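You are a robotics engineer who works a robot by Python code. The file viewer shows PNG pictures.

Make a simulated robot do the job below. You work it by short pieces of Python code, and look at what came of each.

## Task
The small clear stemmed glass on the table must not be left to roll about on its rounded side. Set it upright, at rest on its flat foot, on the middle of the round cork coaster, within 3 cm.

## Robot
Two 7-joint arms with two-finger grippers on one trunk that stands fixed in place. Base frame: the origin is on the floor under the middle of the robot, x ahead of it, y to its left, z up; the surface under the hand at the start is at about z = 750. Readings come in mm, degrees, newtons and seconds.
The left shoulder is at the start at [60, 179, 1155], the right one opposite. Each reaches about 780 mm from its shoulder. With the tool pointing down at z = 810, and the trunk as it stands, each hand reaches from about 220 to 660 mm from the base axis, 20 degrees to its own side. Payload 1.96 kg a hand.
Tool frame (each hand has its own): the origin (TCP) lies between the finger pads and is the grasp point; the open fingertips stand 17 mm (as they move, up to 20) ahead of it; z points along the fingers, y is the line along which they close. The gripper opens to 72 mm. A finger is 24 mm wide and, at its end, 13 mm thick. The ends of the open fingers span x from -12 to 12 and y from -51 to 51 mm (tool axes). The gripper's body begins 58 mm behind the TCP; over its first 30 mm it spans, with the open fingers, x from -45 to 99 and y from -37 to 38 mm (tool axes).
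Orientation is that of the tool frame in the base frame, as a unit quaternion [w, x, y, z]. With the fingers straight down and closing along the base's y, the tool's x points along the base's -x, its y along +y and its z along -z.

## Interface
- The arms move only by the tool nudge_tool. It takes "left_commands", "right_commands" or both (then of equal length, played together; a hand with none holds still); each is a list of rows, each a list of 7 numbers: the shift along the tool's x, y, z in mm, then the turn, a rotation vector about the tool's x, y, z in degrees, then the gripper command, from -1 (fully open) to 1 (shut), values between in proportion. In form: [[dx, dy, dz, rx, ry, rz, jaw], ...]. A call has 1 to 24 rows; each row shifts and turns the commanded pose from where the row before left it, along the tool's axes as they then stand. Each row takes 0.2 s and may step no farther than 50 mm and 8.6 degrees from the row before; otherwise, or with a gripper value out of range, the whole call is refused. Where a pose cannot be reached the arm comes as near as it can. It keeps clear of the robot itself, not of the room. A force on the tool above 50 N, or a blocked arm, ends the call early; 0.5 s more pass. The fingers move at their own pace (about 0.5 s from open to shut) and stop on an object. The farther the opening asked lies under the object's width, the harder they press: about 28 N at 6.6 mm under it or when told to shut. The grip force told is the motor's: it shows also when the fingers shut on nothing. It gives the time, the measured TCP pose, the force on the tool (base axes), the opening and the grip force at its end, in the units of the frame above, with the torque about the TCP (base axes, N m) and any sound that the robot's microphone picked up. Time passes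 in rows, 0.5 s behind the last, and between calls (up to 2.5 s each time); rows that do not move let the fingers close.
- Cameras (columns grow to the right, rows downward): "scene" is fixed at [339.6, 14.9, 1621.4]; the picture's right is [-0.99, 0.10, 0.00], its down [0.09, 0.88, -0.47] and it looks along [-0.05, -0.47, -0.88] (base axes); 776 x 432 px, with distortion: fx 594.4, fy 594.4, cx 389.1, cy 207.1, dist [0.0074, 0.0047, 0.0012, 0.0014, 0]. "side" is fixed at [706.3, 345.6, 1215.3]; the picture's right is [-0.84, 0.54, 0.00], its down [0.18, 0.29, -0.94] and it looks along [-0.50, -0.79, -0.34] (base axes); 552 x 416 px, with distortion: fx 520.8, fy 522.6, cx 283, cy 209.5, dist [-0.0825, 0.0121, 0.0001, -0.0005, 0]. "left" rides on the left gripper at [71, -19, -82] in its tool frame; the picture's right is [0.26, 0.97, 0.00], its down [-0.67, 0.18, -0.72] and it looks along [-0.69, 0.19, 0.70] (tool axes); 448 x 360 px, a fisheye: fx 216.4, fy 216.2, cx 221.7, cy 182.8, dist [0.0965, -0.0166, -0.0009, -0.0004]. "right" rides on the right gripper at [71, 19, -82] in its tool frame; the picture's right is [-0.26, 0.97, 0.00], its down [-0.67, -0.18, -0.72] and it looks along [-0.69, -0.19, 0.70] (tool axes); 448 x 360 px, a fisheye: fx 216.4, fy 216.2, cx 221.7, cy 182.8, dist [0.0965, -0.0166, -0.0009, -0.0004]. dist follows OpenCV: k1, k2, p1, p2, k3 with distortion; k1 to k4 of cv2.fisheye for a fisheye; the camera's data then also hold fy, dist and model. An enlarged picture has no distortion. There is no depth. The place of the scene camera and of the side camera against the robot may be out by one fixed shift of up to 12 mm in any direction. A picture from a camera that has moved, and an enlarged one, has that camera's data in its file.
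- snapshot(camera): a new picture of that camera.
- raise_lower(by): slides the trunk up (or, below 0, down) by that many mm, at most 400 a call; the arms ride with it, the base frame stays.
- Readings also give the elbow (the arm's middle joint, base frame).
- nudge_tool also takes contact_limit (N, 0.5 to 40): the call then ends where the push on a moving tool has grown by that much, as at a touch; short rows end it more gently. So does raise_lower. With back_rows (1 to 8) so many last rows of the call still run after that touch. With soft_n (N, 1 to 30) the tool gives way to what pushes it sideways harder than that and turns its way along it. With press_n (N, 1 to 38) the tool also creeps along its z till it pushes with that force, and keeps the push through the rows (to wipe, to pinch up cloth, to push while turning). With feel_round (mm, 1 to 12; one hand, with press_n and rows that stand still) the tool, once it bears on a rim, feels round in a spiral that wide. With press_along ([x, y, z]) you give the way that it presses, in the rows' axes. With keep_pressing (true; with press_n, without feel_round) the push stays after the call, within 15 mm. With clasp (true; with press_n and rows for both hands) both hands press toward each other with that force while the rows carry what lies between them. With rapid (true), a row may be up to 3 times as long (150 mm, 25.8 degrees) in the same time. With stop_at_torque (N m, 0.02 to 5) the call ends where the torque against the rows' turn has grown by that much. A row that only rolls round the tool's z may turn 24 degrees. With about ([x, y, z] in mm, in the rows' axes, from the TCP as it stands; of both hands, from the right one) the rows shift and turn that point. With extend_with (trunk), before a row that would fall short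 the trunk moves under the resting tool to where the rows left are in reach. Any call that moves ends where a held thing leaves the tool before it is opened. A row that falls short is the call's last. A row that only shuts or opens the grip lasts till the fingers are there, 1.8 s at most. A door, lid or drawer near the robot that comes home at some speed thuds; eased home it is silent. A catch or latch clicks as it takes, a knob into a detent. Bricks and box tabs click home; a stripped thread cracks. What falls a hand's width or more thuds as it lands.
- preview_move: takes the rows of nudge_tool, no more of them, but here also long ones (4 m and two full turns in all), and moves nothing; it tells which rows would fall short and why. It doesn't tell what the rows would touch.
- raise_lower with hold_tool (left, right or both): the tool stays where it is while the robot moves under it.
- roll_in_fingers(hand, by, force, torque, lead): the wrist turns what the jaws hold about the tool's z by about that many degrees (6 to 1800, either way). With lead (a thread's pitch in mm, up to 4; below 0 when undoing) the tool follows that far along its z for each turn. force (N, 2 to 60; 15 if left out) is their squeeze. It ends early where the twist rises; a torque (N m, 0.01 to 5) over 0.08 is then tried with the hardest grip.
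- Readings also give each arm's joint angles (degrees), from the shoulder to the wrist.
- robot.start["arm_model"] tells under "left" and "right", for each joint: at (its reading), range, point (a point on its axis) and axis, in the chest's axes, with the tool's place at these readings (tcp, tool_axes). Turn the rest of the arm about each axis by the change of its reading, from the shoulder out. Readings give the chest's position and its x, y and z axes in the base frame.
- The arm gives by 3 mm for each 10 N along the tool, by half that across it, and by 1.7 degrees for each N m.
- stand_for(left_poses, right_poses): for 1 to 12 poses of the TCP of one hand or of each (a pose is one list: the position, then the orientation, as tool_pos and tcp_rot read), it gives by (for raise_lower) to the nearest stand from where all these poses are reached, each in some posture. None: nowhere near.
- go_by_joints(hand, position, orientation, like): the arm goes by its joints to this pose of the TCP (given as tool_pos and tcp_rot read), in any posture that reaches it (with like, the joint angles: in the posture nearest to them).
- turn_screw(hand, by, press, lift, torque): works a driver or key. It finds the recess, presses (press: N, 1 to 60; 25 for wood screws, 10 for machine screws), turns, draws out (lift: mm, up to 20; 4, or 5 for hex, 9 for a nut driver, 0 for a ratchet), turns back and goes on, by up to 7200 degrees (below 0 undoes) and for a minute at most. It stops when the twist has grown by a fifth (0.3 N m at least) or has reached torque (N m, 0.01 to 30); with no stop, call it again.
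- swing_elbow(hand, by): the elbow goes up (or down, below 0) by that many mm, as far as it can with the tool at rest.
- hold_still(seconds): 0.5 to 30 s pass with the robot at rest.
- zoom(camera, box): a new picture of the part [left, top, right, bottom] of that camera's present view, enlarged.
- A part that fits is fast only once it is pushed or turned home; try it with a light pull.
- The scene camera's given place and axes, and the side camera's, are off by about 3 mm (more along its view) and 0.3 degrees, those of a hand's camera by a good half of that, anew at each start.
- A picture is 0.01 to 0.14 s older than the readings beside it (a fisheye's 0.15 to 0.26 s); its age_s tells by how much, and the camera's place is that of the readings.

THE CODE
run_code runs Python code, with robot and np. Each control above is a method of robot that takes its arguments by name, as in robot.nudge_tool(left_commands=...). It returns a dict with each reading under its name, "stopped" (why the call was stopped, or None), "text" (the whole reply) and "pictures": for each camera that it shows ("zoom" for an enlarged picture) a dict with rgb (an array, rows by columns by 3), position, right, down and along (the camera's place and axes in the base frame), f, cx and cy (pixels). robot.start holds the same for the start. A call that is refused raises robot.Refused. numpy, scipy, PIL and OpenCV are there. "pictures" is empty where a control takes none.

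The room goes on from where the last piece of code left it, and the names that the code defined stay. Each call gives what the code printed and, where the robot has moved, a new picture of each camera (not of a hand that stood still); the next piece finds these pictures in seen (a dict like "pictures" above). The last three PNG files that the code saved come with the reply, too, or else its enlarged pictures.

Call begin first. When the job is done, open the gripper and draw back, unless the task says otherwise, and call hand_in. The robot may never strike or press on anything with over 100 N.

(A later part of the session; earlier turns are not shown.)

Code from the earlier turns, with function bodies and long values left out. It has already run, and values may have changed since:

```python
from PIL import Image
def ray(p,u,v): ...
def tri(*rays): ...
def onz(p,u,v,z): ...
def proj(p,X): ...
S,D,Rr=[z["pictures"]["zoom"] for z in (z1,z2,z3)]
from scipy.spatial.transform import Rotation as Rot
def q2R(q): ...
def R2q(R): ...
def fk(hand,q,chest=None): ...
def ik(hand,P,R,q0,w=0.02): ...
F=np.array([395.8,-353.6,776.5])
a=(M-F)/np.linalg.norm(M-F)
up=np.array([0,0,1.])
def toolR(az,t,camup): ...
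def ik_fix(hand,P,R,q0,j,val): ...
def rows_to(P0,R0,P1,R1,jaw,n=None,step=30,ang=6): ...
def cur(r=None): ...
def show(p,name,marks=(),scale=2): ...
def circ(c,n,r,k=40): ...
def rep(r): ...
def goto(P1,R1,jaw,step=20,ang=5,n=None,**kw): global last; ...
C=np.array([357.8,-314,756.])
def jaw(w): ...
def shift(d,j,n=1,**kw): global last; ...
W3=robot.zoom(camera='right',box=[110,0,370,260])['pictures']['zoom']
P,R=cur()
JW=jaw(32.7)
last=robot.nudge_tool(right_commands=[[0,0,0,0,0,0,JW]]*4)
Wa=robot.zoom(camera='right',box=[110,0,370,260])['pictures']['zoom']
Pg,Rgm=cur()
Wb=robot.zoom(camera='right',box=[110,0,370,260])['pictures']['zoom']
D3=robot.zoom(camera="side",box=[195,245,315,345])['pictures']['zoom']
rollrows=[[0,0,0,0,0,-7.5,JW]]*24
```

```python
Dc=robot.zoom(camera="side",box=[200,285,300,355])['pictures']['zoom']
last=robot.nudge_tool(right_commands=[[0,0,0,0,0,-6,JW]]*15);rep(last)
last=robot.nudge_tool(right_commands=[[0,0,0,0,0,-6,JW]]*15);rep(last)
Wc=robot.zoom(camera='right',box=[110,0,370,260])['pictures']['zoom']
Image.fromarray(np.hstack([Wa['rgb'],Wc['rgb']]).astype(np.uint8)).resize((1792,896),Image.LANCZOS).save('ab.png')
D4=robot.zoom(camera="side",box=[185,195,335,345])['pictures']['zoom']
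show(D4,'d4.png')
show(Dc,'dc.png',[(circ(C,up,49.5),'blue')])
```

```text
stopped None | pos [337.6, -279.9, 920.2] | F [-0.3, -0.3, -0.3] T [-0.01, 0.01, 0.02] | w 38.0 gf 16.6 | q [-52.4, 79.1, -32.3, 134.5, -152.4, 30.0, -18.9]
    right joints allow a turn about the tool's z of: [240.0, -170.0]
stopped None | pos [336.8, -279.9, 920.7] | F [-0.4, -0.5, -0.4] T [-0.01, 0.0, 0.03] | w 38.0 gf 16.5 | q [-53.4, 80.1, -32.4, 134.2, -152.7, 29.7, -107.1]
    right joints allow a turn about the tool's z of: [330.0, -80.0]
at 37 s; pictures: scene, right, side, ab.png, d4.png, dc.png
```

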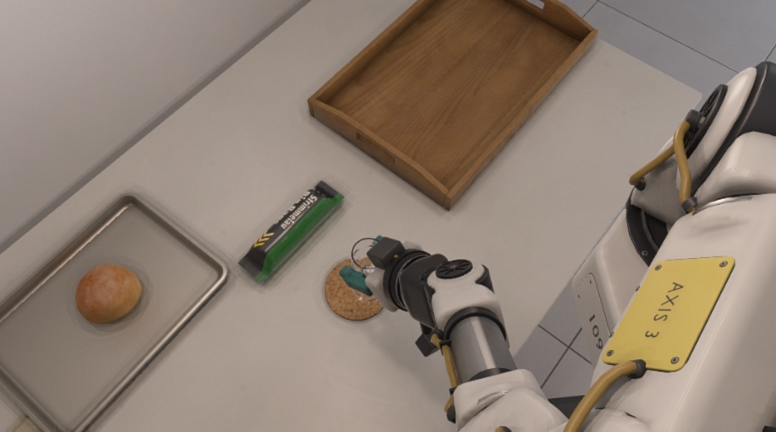

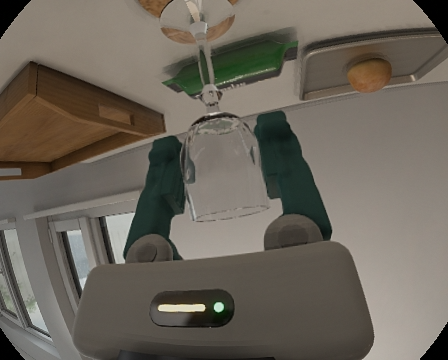

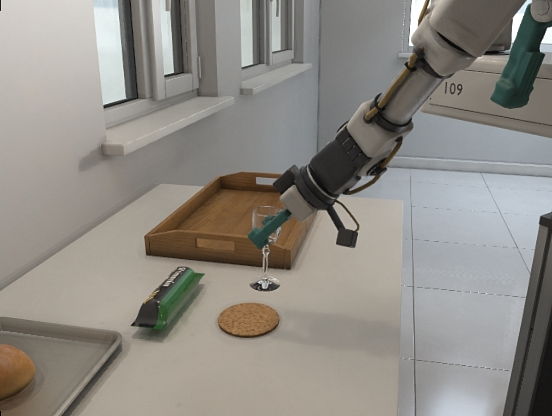

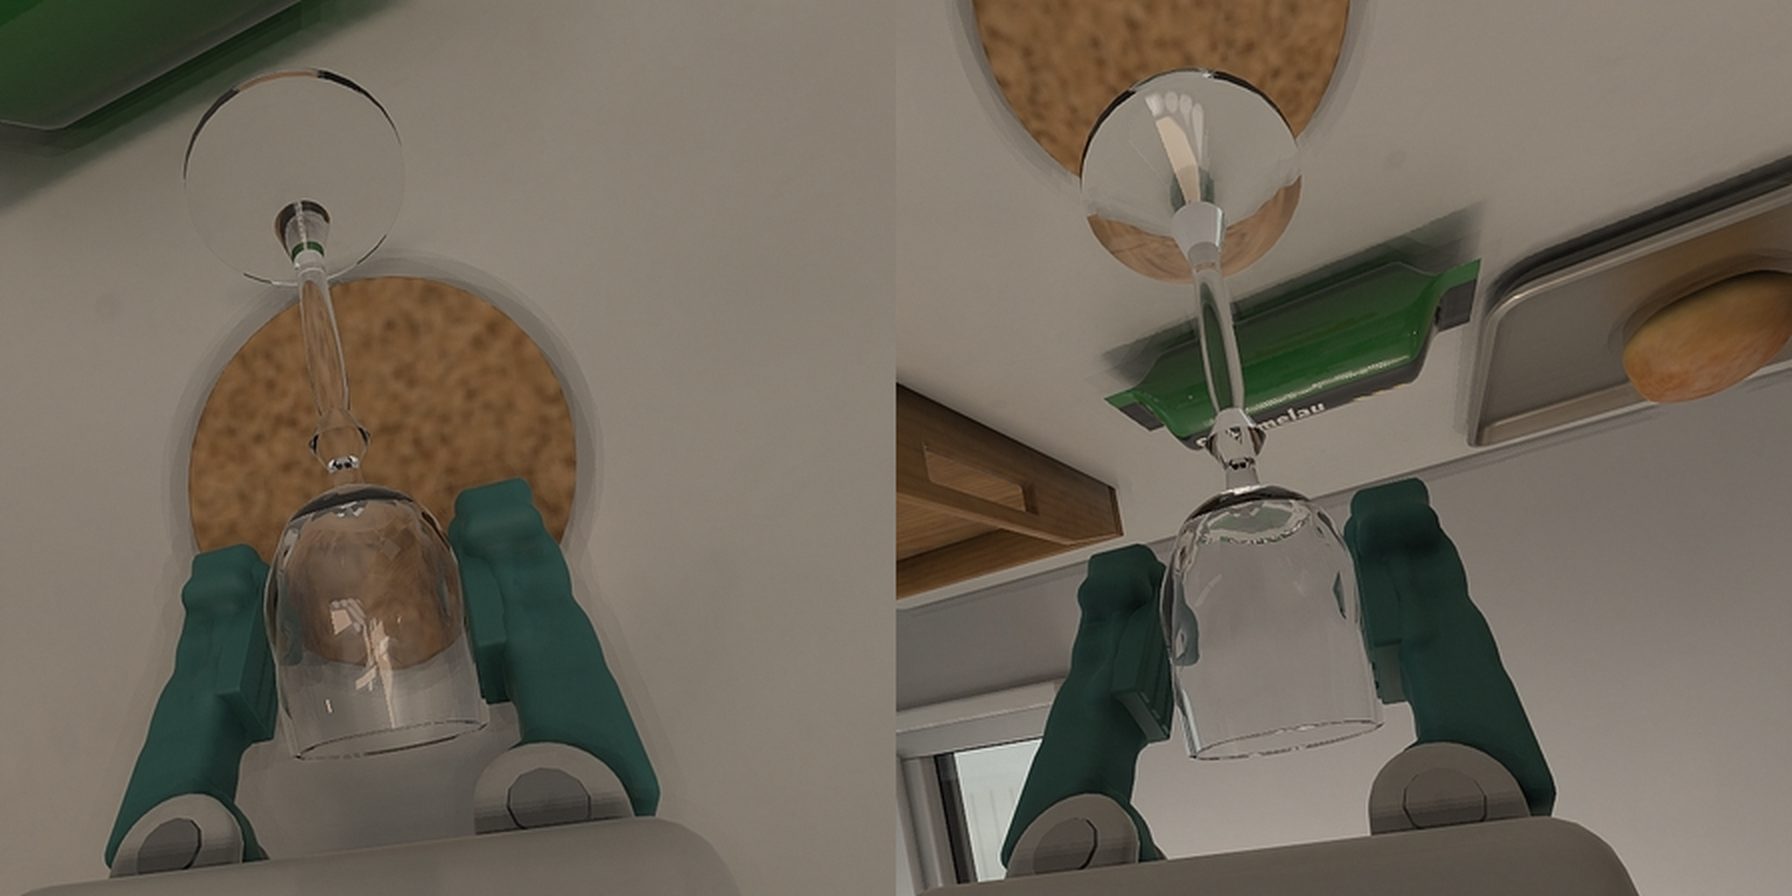

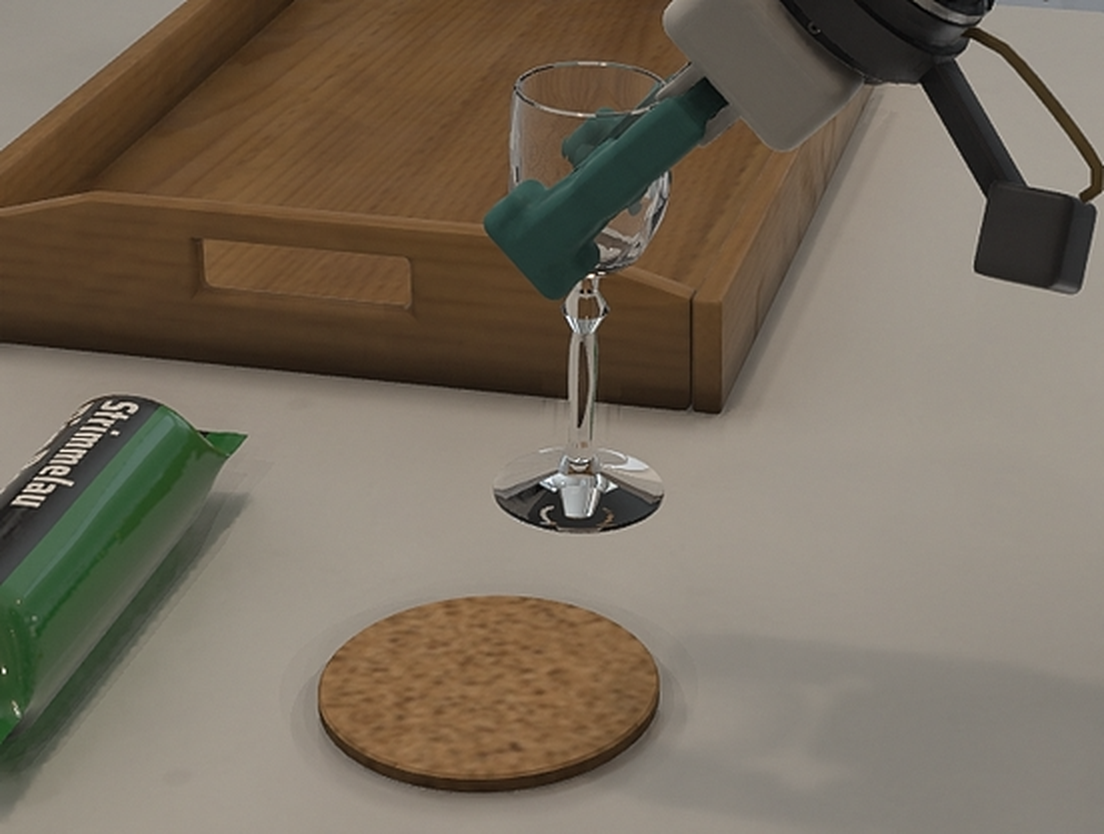

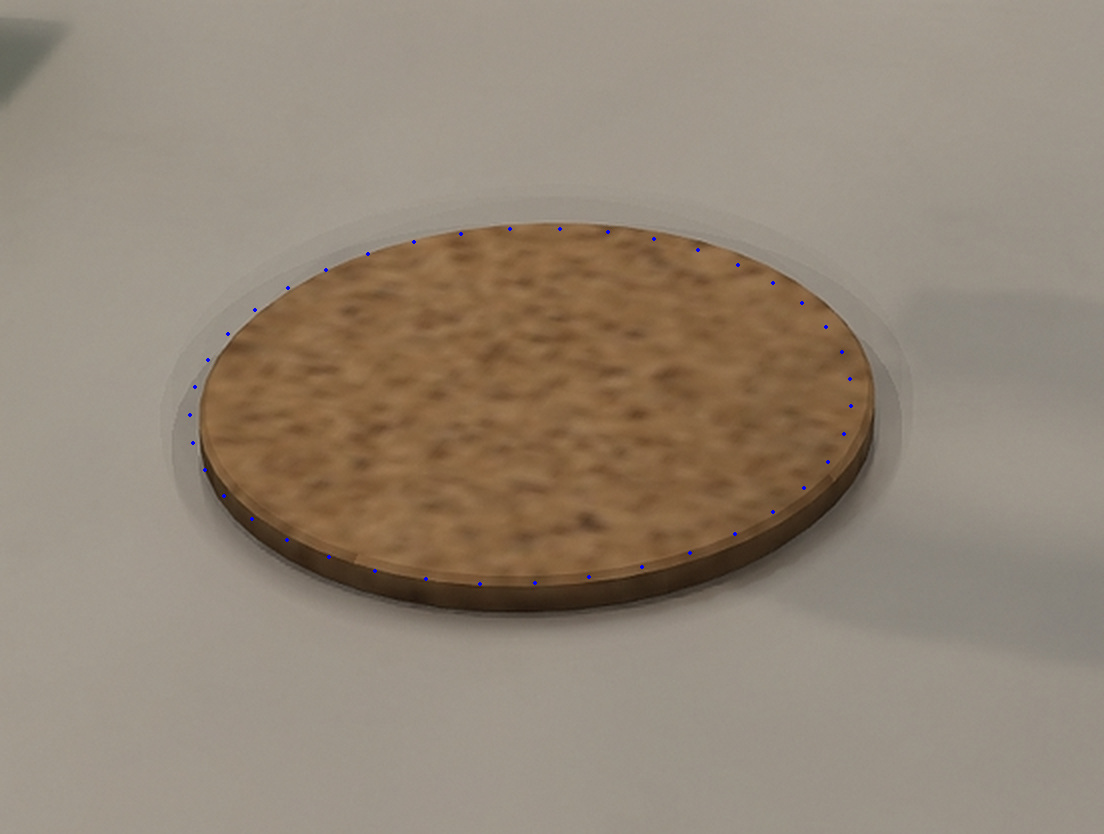

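```python
P,R=cur()
print('pred axis',R@Rgm.T@a,'pred foot',P+R@Rgm.T@(F-Pg))
from scipy.optimize import least_squares
# fit glass axis: foot circle + rim circle to outline points in side and hand pictures
def h(pts): return np.array(pts,float)/2-0.25
obs=[(D4,0,h([(494,494),(664,490),(580,533),(578,447),(520,519),(640,518)])),
     (D4,1,h([(515,88),(593,62),(593,114),(540,68),(545,108),(640,68)])),
     (Wc,0,h([(185,180),(310,69),(405,185),(285,282),(225,95),(370,95),(210,248),(385,235)])),
     (Wc,1,h([(295,755),(487,721),(390,728),(400,749)]))]
def res(x):
    f=x[:3];n=np.array([x[3],x[4],1.]);n/=np.linalg.norm(n);out=[]
    for p,k,uv in obs:
        c=proj(p,circ(f+n*x[5]*k,n,x[6+k],720)+(x[8:11] if p is Wc else 0))
        out+=[np.min(np.linalg.norm(c-q,axis=1)) for q in uv]
    return np.r_[out,x[8:11]*0.3,(x[5]-121.5)*0.5]
s=least_squares(res,np.r_[P+[0,0,-93],0,0,121.5,25,21,0,0,0],diff_step=None,x_scale=[1,1,1,.01,.01,1,1,1,1,1,1])
print(s.x.round(3),np.abs(s.fun).max())
print('foot tri',tri(ray(D4,579/2,490/2),ray(Wc,298/2,190/2)),'rim tri',tri(ray(D4,593/2,88/2),ray(Wc,391/2,738/2)))
print('coaster side',onz(Dc,537/2,396/2,756),'scene',onz(S,378,234,756))
```

```text
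pred axis [-0.01945211  0.03152506  0.99931366] pred foot [ 342.86345556 -282.12726948  826.1396818 ]
[ 3.40054e+02 -2.85699e+02  8.28481e+02 -3.40000e-02  2.80000e-02
  1.21226e+02  2.42780e+01  2.07290e+01  3.24500e+00  6.37000e-01
 -5.80000e+00] 1.7400213714023631
foot tri (array([ 341. , -280.9,  828.3]), [2.1, 2.1]) rim tri (array([ 337.2, -281.6,  946.7]), [3.2, 3.2])
coaster side [ 355.75134862 -312.66377419  756.        ] scene [ 356.09001619 -308.43271575  756.        ]
at 37 s; pictures: none, as the robot has not moved
```

```python
ax=np.array([-0.027,0.030,1.]);ax/=np.linalg.norm(ax)
rv=np.cross(ax,up);Rc=Rot.from_rotvec(rv).as_matrix()
P,R=cur()
foot_t=R.T@(np.array([341.5,-283.5,827.])-P)
Rp=Rc@R
C=np.array([357,-312,756.])
Pp=C-Rp@foot_t
print(Pp)
rows=rows_to(P,R,Pp+[0,0,15],Rp,JW,n=8)+rows_to(Pp+[0,0,15],Rp,Pp-[0,0,6],Rp,JW,n=3)
pv=robot.preview_move(right_commands=rows)['text'];print(pv)
if pv.startswith('every'):
    goto(Pp+[0,0,15],Rp,JW,n=10)
    P,R=cur()
    W5=robot.zoom(camera='right',box=[110,0,370,260])['pictures']['zoom']
    D5=robot.zoom(camera="side",box=[185,225,335,345])['pictures']['zoom']
    S5=robot.zoom(camera="scene",box=[300,220,430,340])['pictures']['zoom']
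    f=P+R@foot_t
    m=[(np.array([f+[0,0,s] for s in range(-15,125,10)]),'lime'),(circ(f,up,24.5),'red'),(circ(f+[0,0,121],up,21),'red')]
    show(W5,'w5.png',m);show(D5,'d5.png',m);show(S5,'s5.png',m)
```

```text
[ 354.83032234 -311.21146926  849.85846109]
every row is in reach
stopped None | pos [354.9, -311.9, 863.5] | F [0.1, -0.4, -1.0] T [0.0, -0.02, -0.01] | w 38.0 gf 17.0 | q [-40.4, 89.8, -30.5, 120.8, -155.7, 32.3, -110.5]
    right joints allow a turn about the tool's z of: [340.0, -80.0]
   err [ 0.1 -0.7 -1.4] [-0.42 -0.06  0.24]
at 39 s; pictures: scene, right, side, w5.png, d5.png, s5.png
```

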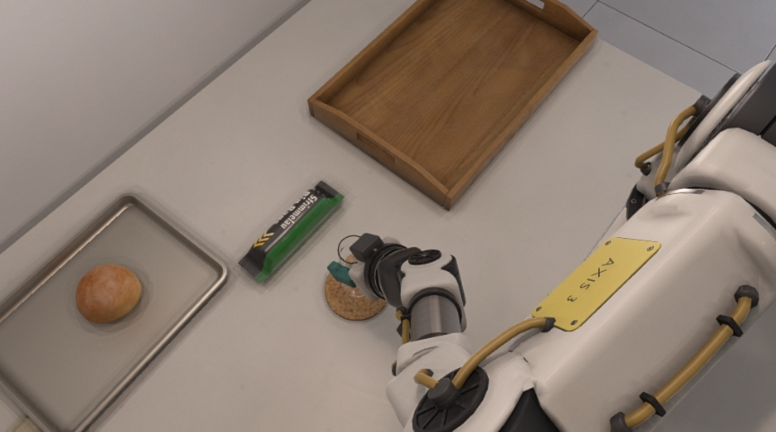

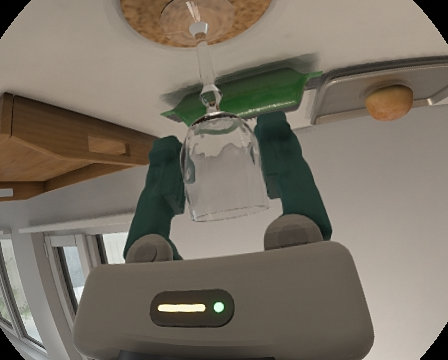

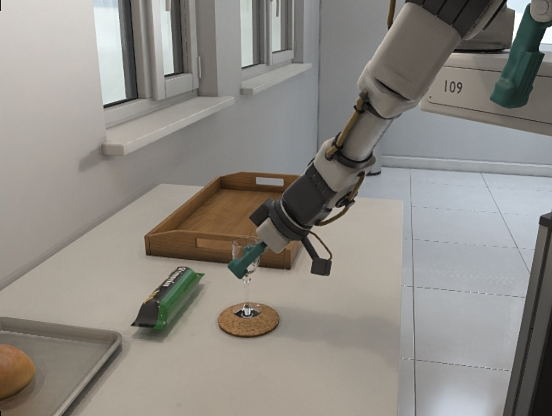

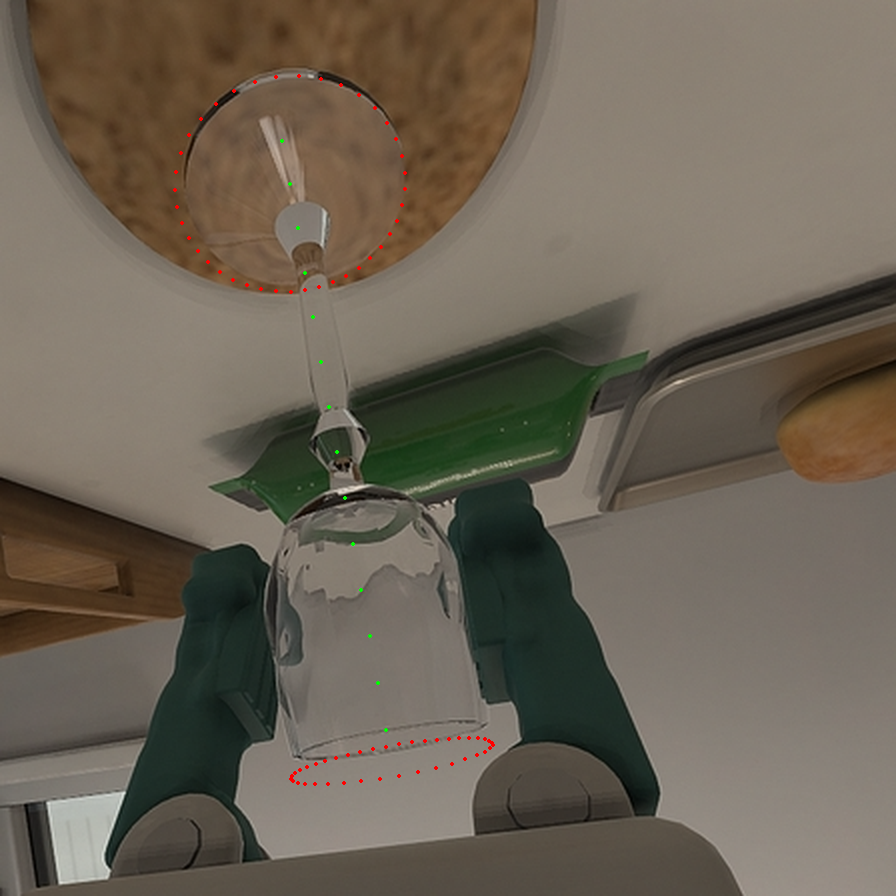

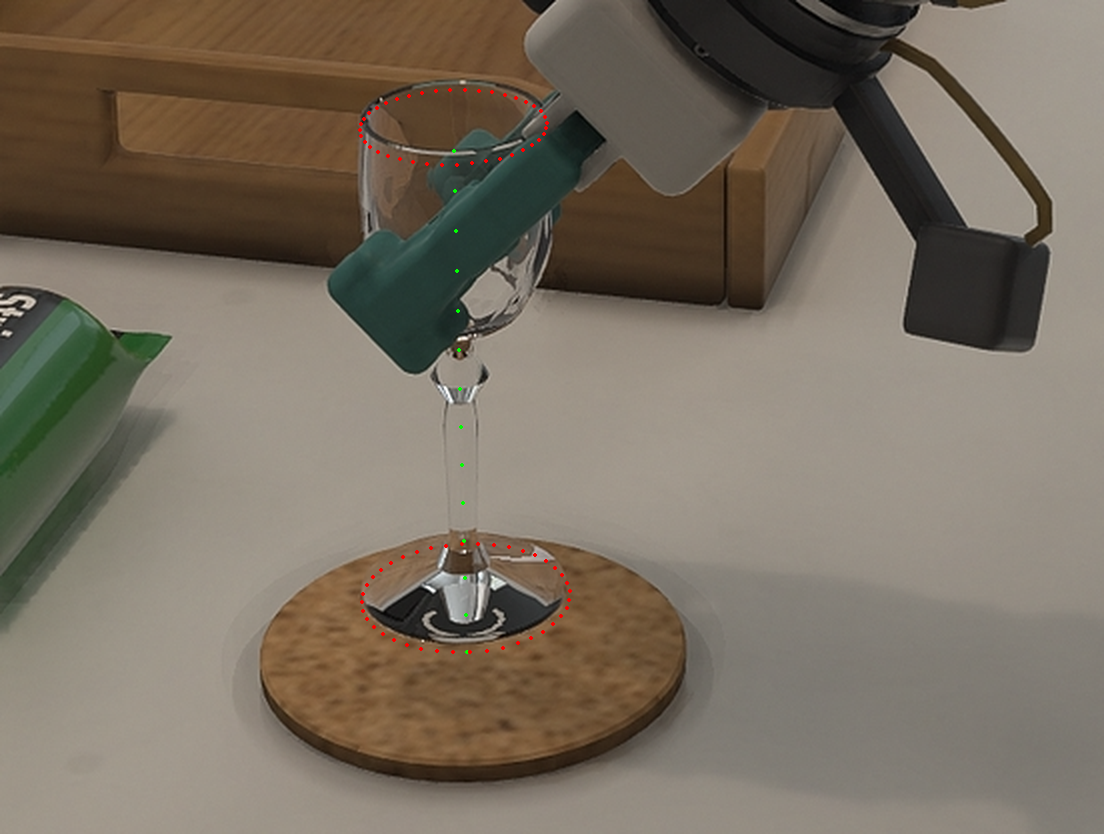

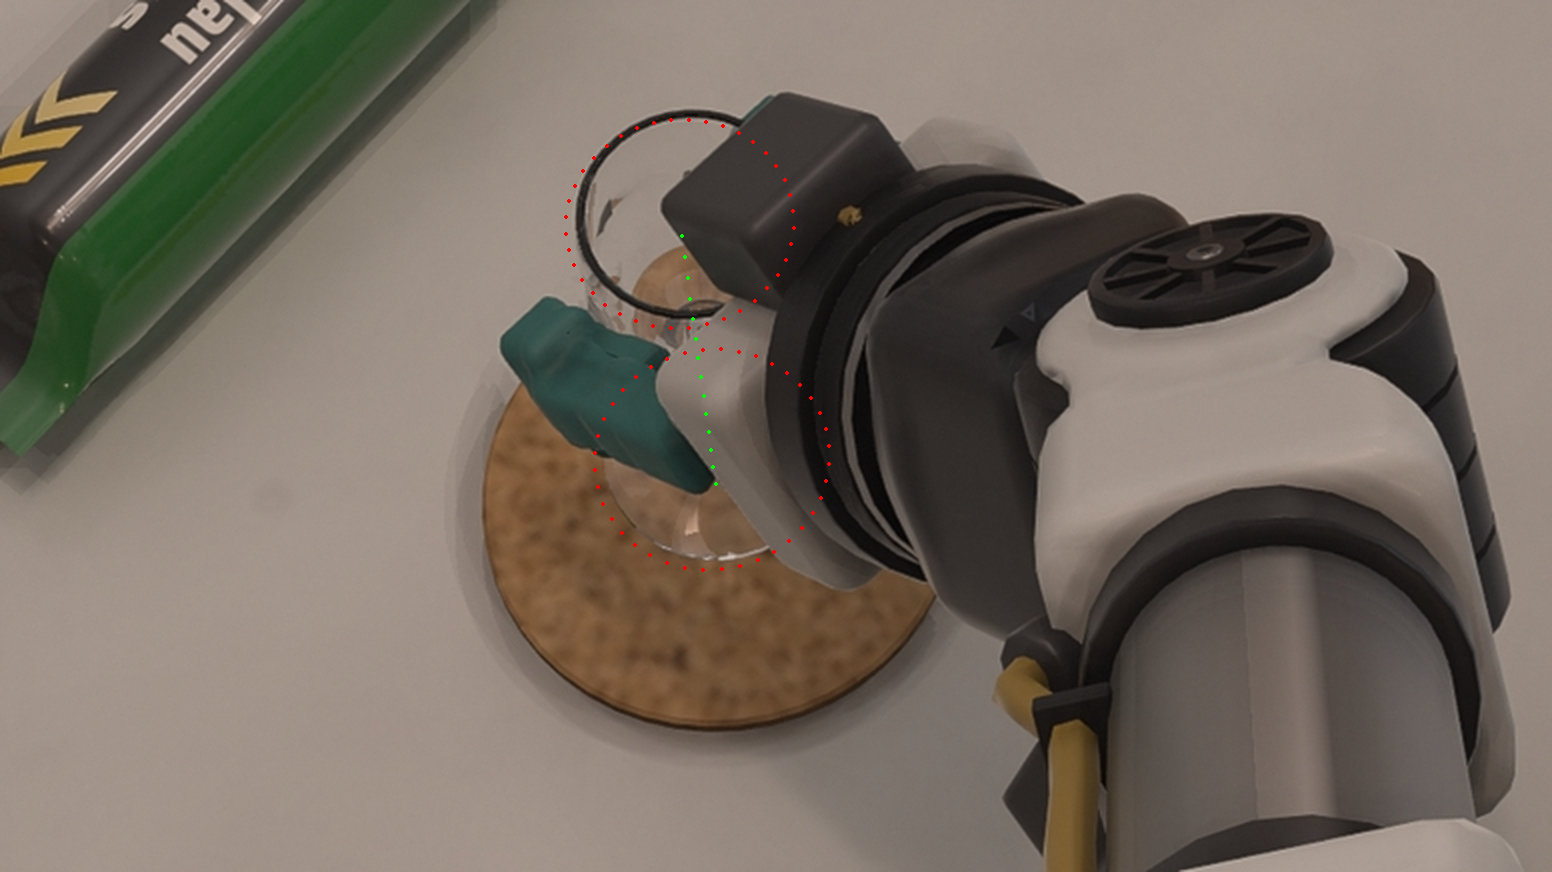

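```python
shift([-1,2.5,-7],JW,n=4,contact_limit=3)
if last['stopped'] is None:
    shift([0,0,-14],JW,n=20,contact_limit=2.5)
print(last['text'])
hs=robot.hold_still(seconds=1);rep(hs)
W6=robot.zoom(camera='right',box=[110,0,370,260])['pictures']['zoom']
D6=robot.zoom(camera="side",box=[185,225,335,345])['pictures']['zoom']
show(W6,'w5.png');show(D6,'d5.png')
```

```text
stopped None | pos [353.3, -308.4, 857.6] | F [-0.3, 0.5, -0.3] T [0.0, 0.02, 0.0] | w 38.0 gf 16.5 | q [-41.0, 90.9, -29.9, 120.0, -154.5, 32.2, -110.5]
    right joints allow a turn about the tool's z of: [330.0, -80.0]
stopped stopped in row 9 (right hand): the force on the tool changed by as much as was asked; the commanded pose now lies on the row's line, as far along as the tool got | pos [353.7, -307.7, 853.5] | F [0.2, 0.6, 1.2] T [-0.04, -0.05, 0.03] | w 38.0 gf 16.6 | q [-41.2, 91.9, -29.7, 119.0, -153.7, 31.9, -110.6]
    right joints allow a turn about the tool's z of: [330.0, -80.0]
t: 42.4
left_tool_pos: [373.9, 164.8, 1168.4]
left_tcp_rot: [-0.001, 0.0, 1.0, 0.0]
left_contact_force: [-0.4, 0.6, 0.6]
left_torque: [0.0, -0.02, -0.02]
left_gripper_width: 72.0
left_gripper_force: 0.1
left_joint angles: [-12.4, 5.0, -9.9, 127.3, 1.1, 47.9, 1.8]
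left_elbow: [119.4, 172.9, 1543.2]
right_tool_pos: [353.7, -307.7, 853.5]
right_tcp_rot: [0.334, 0.394, 0.841, -0.159]
right_contact_force: [0.2, 0.6, 1.2]
right_torque: [-0.04, -0.05, 0.03]
right_gripper_width: 38.0
right_gripper_force: 16.6
right_joint angles: [-41.2, 91.9, -29.7, 119.0, -153.7, 31.9, -110.6]
right_elbow: [274.1, -16.3, 1238.7]
right joints allow a turn about the tool's z of: [330.0, -80.0]
trunk travel left (down, up): [-823.0, 167.0]
chest position: [2.1, 0.9, 1276.9]
chest axes: [[1.0, 0.0, -0.0014], [0.0, 1.0, -0.0002], [0.0014, 0.0002, 1.0]]
stopped in row 9 (right hand): the force on the tool changed by as much as was asked; the commanded pose now lies on the row's line, as far along as the tool got
stopped None | pos [353.6, -307.6, 853.5] | F [0.3, -0.5, 1.4] T [0.01, 0.01, -0.02] | w 38.0 gf 16.8 | q [-41.1, 91.8, -29.7, 119.0, -153.8, 31.9, -110.6]
at 43 s; pictures: scene, right, side, w5.png, d5.png
```

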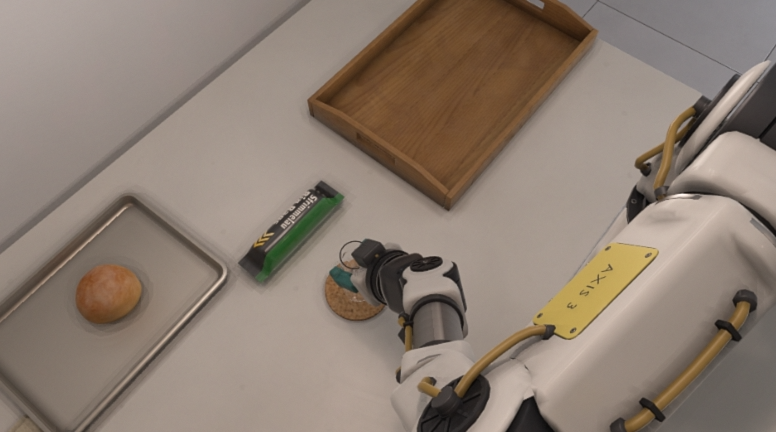

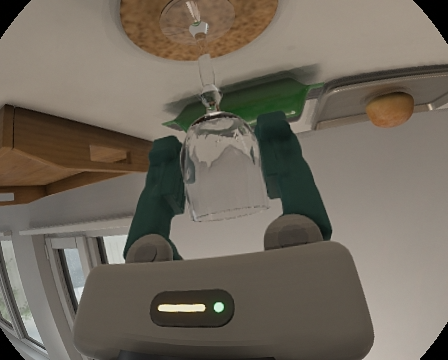

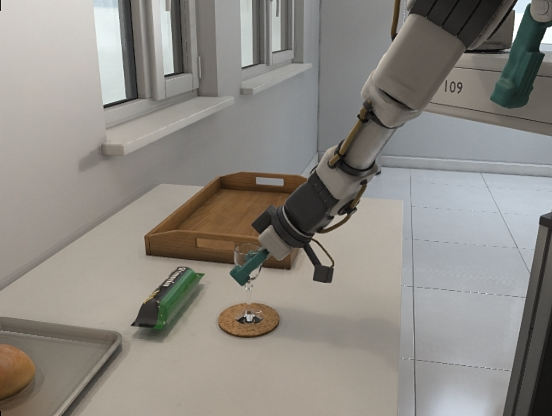

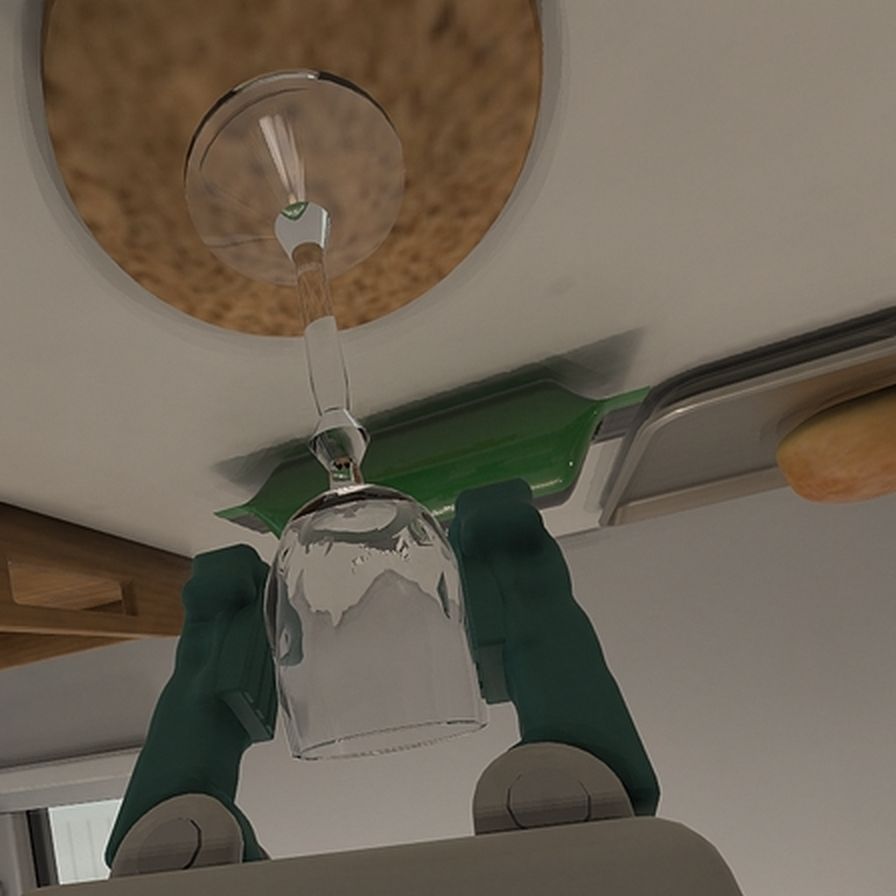

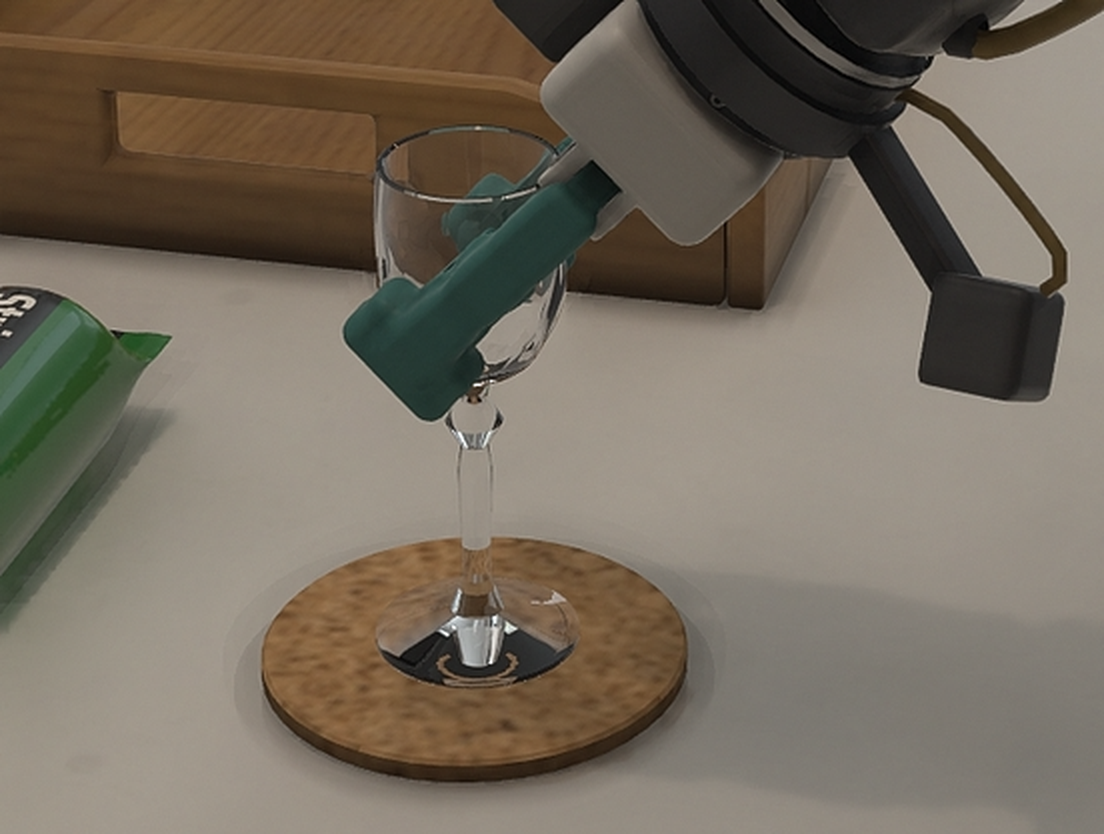

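```python
last=robot.nudge_tool(right_commands=[[0,0,0,0,0,0,jaw(w)] for w in (38,38,44,44,52,62,72,72,72)]);rep(last)
W6=robot.zoom(camera='right',box=[110,0,370,260])['pictures']['zoom']
D6=robot.zoom(camera="side",box=[185,225,335,345])['pictures']['zoom']
show(W6,'w5.png');show(D6,'d5.png')
print(robot.preview_move(right_commands=[[0,0,-10,0,0,0,-1]]*10)['text'])
```

```text
stopped None | pos [353.7, -308.2, 853.1] | F [0.1, 0.0, 0.5] T [-0.02, -0.02, 0.0] | w 71.6 gf 0.1 | q [-41.0, 91.7, -29.7, 119.1, -154.0, 31.8, -110.7]
    right joints allow a turn about the tool's z of: [330.0, -80.0]
every row is in reach
at 46 s; pictures: scene, right, side, w5.png, d5.png
```

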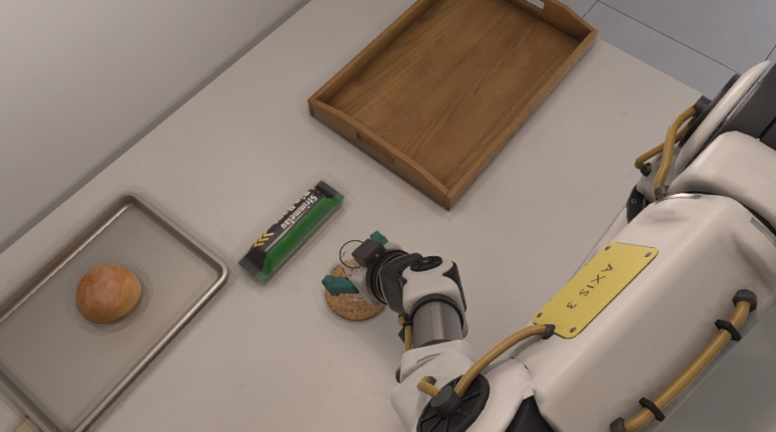

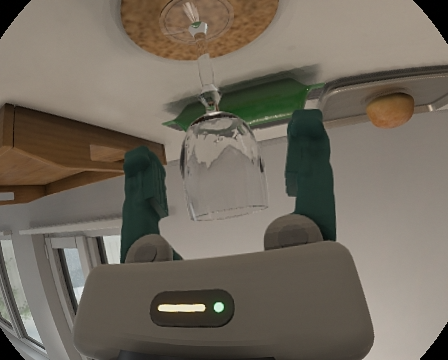

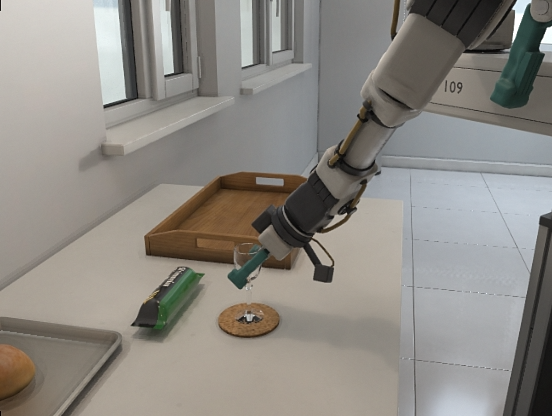

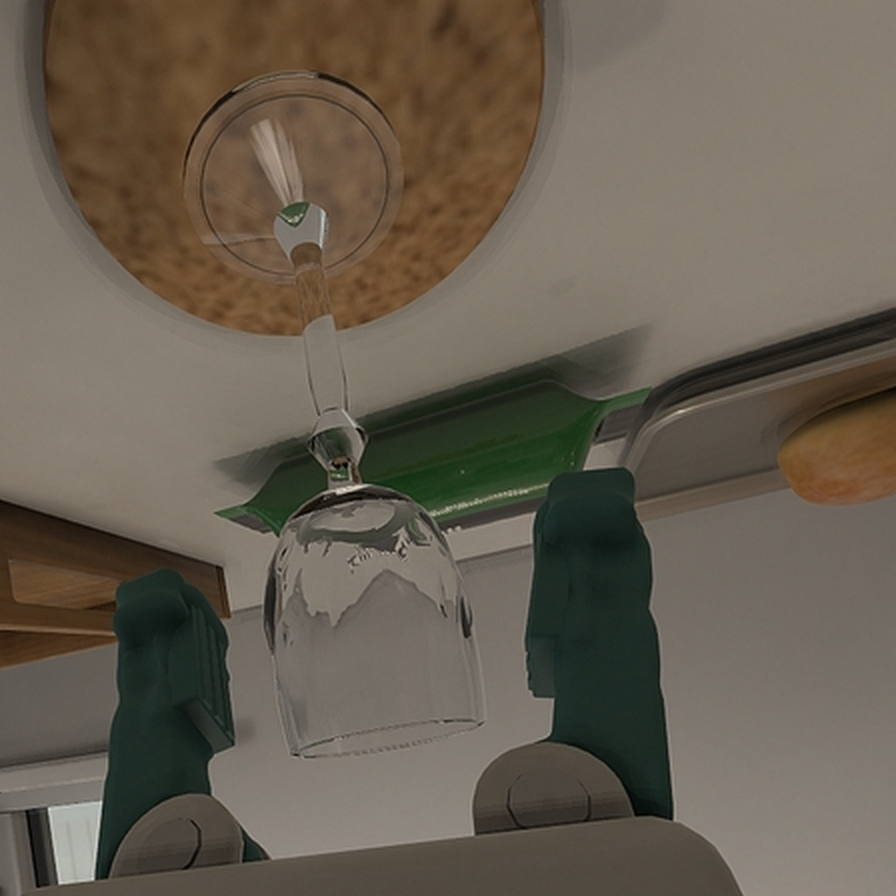

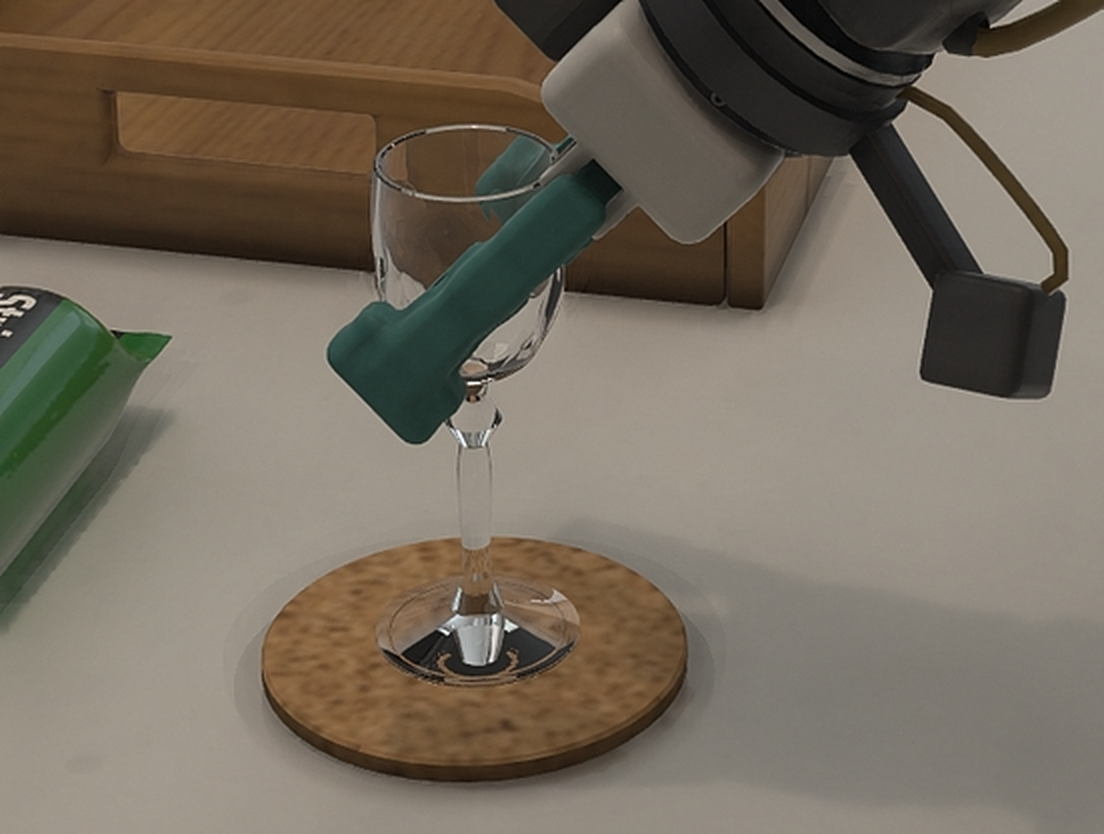

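```python
last=robot.nudge_tool(right_commands=[[0,0,-6,0,0,0,-1]]*6+[[0,0,-10,0,0,0,-1]]*6);rep(last)
last=robot.raise_lower(by=100);rep(last)
last=robot.hold_still(seconds=3);rep(last)
D7=robot.zoom(camera="side",box=[185,225,335,345])['pictures']['zoom']
S7=robot.zoom(camera="scene",box=[300,220,430,340])['pictures']['zoom']
show(D7,'d7.png');show(S7,'s7.png')
```

```text
stopped None | pos [312.1, -258.7, 923.6] | F [-0.1, 1.4, -0.7] T [-0.05, -0.01, -0.05] | w 71.6 gf 0.0 | q [-54.4, 76.5, -28.0, 138.0, -148.5, 30.9, -110.8]
    right joints allow a turn about the tool's z of: [320.0, -80.0]
stopped None | pos [310.3, -258.4, 1022.7] | F [0.6, 0.3, 0.3] T [-0.01, 0.02, 0.02] | w 71.6 gf 0.0 | q [-54.2, 76.3, -27.8, 138.1, -148.2, 31.1, -111.3]
stopped None | pos [310.1, -258.4, 1023.1] | F [0.1, -0.5, -0.6] T [0.03, 0.0, 0.0] | w 71.6 gf 0.0 | q [-54.2, 76.3, -27.8, 138.2, -148.2, 31.1, -111.3]
at 53 s; pictures: scene, right, left, side, d7.png, s7.png
```

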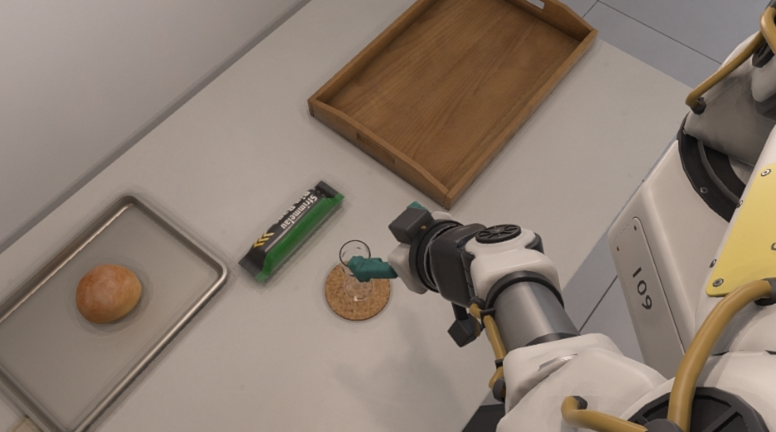

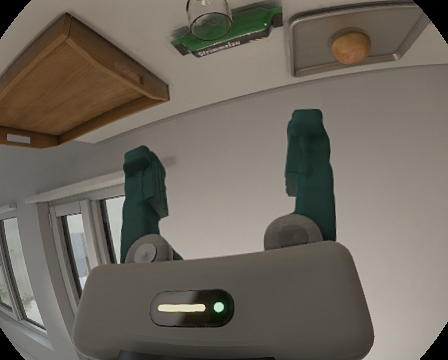

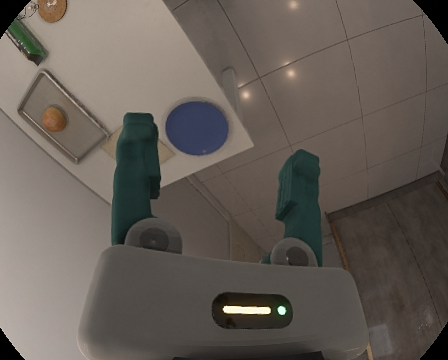

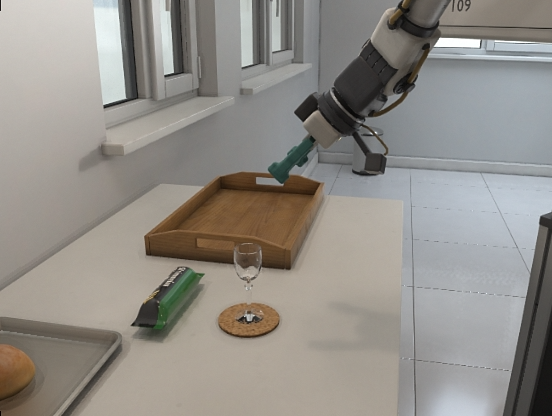

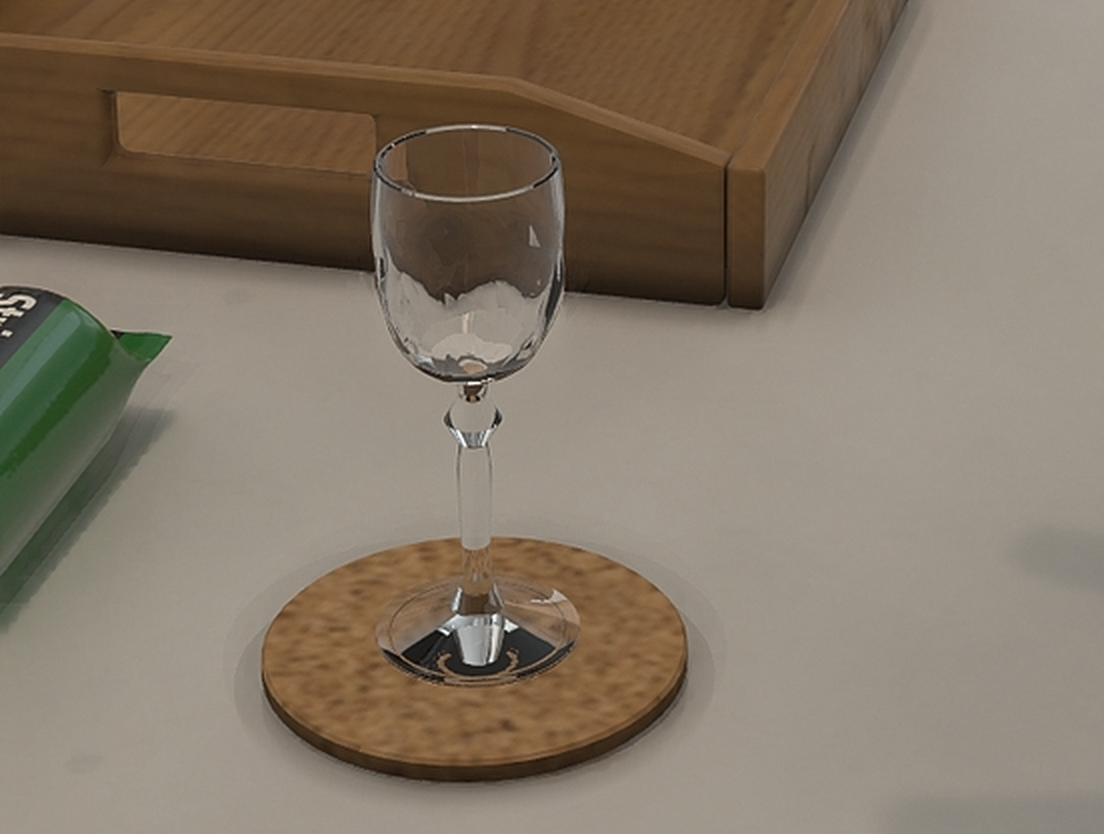

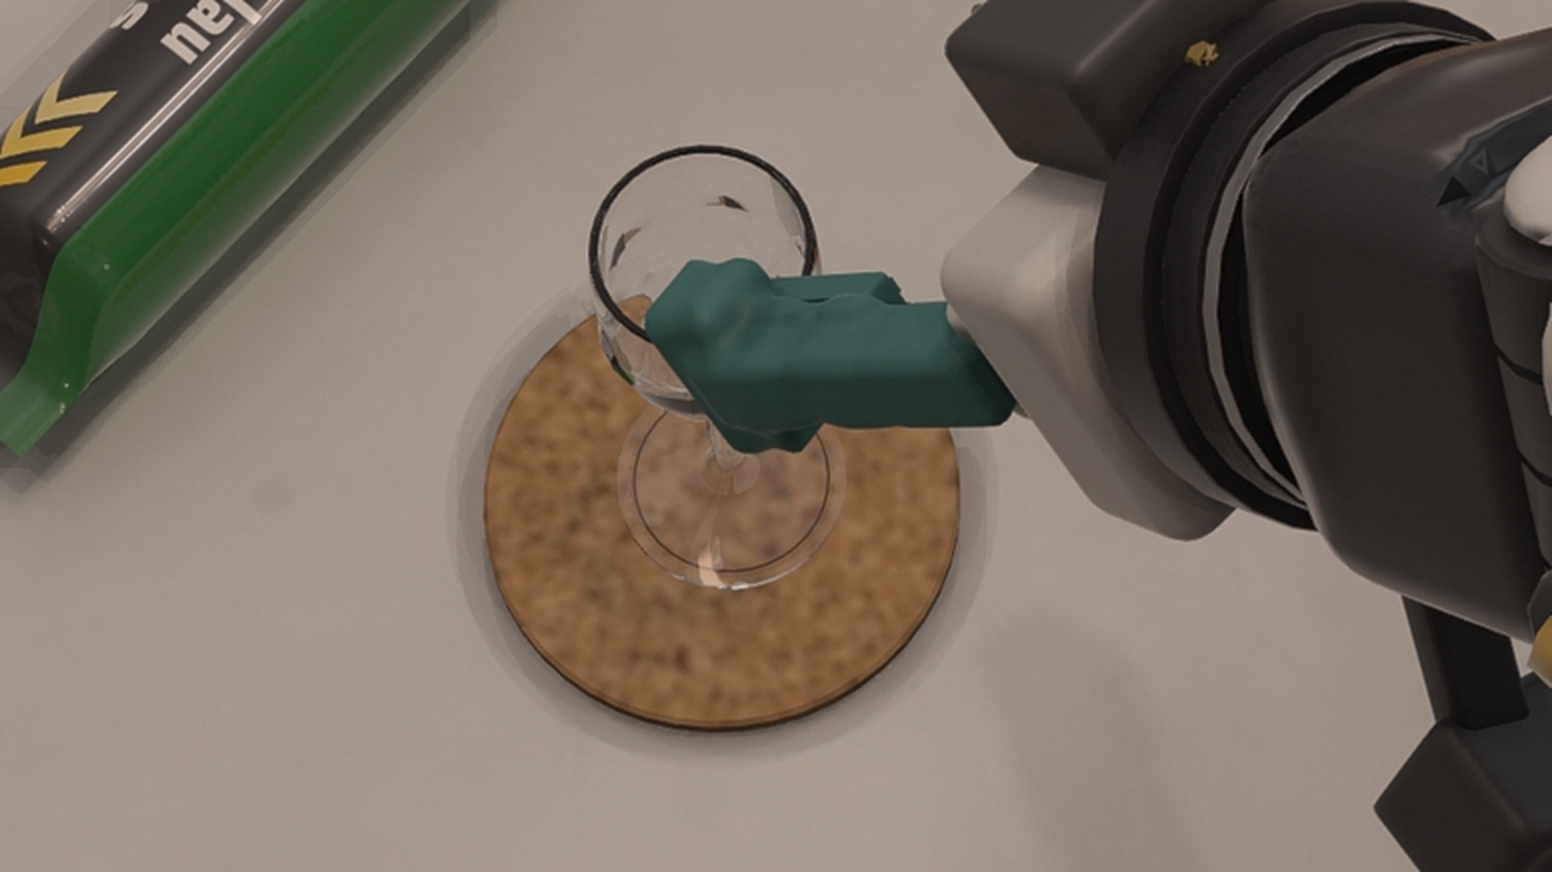

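Request:
hand_in()

```text
Handed in.
```

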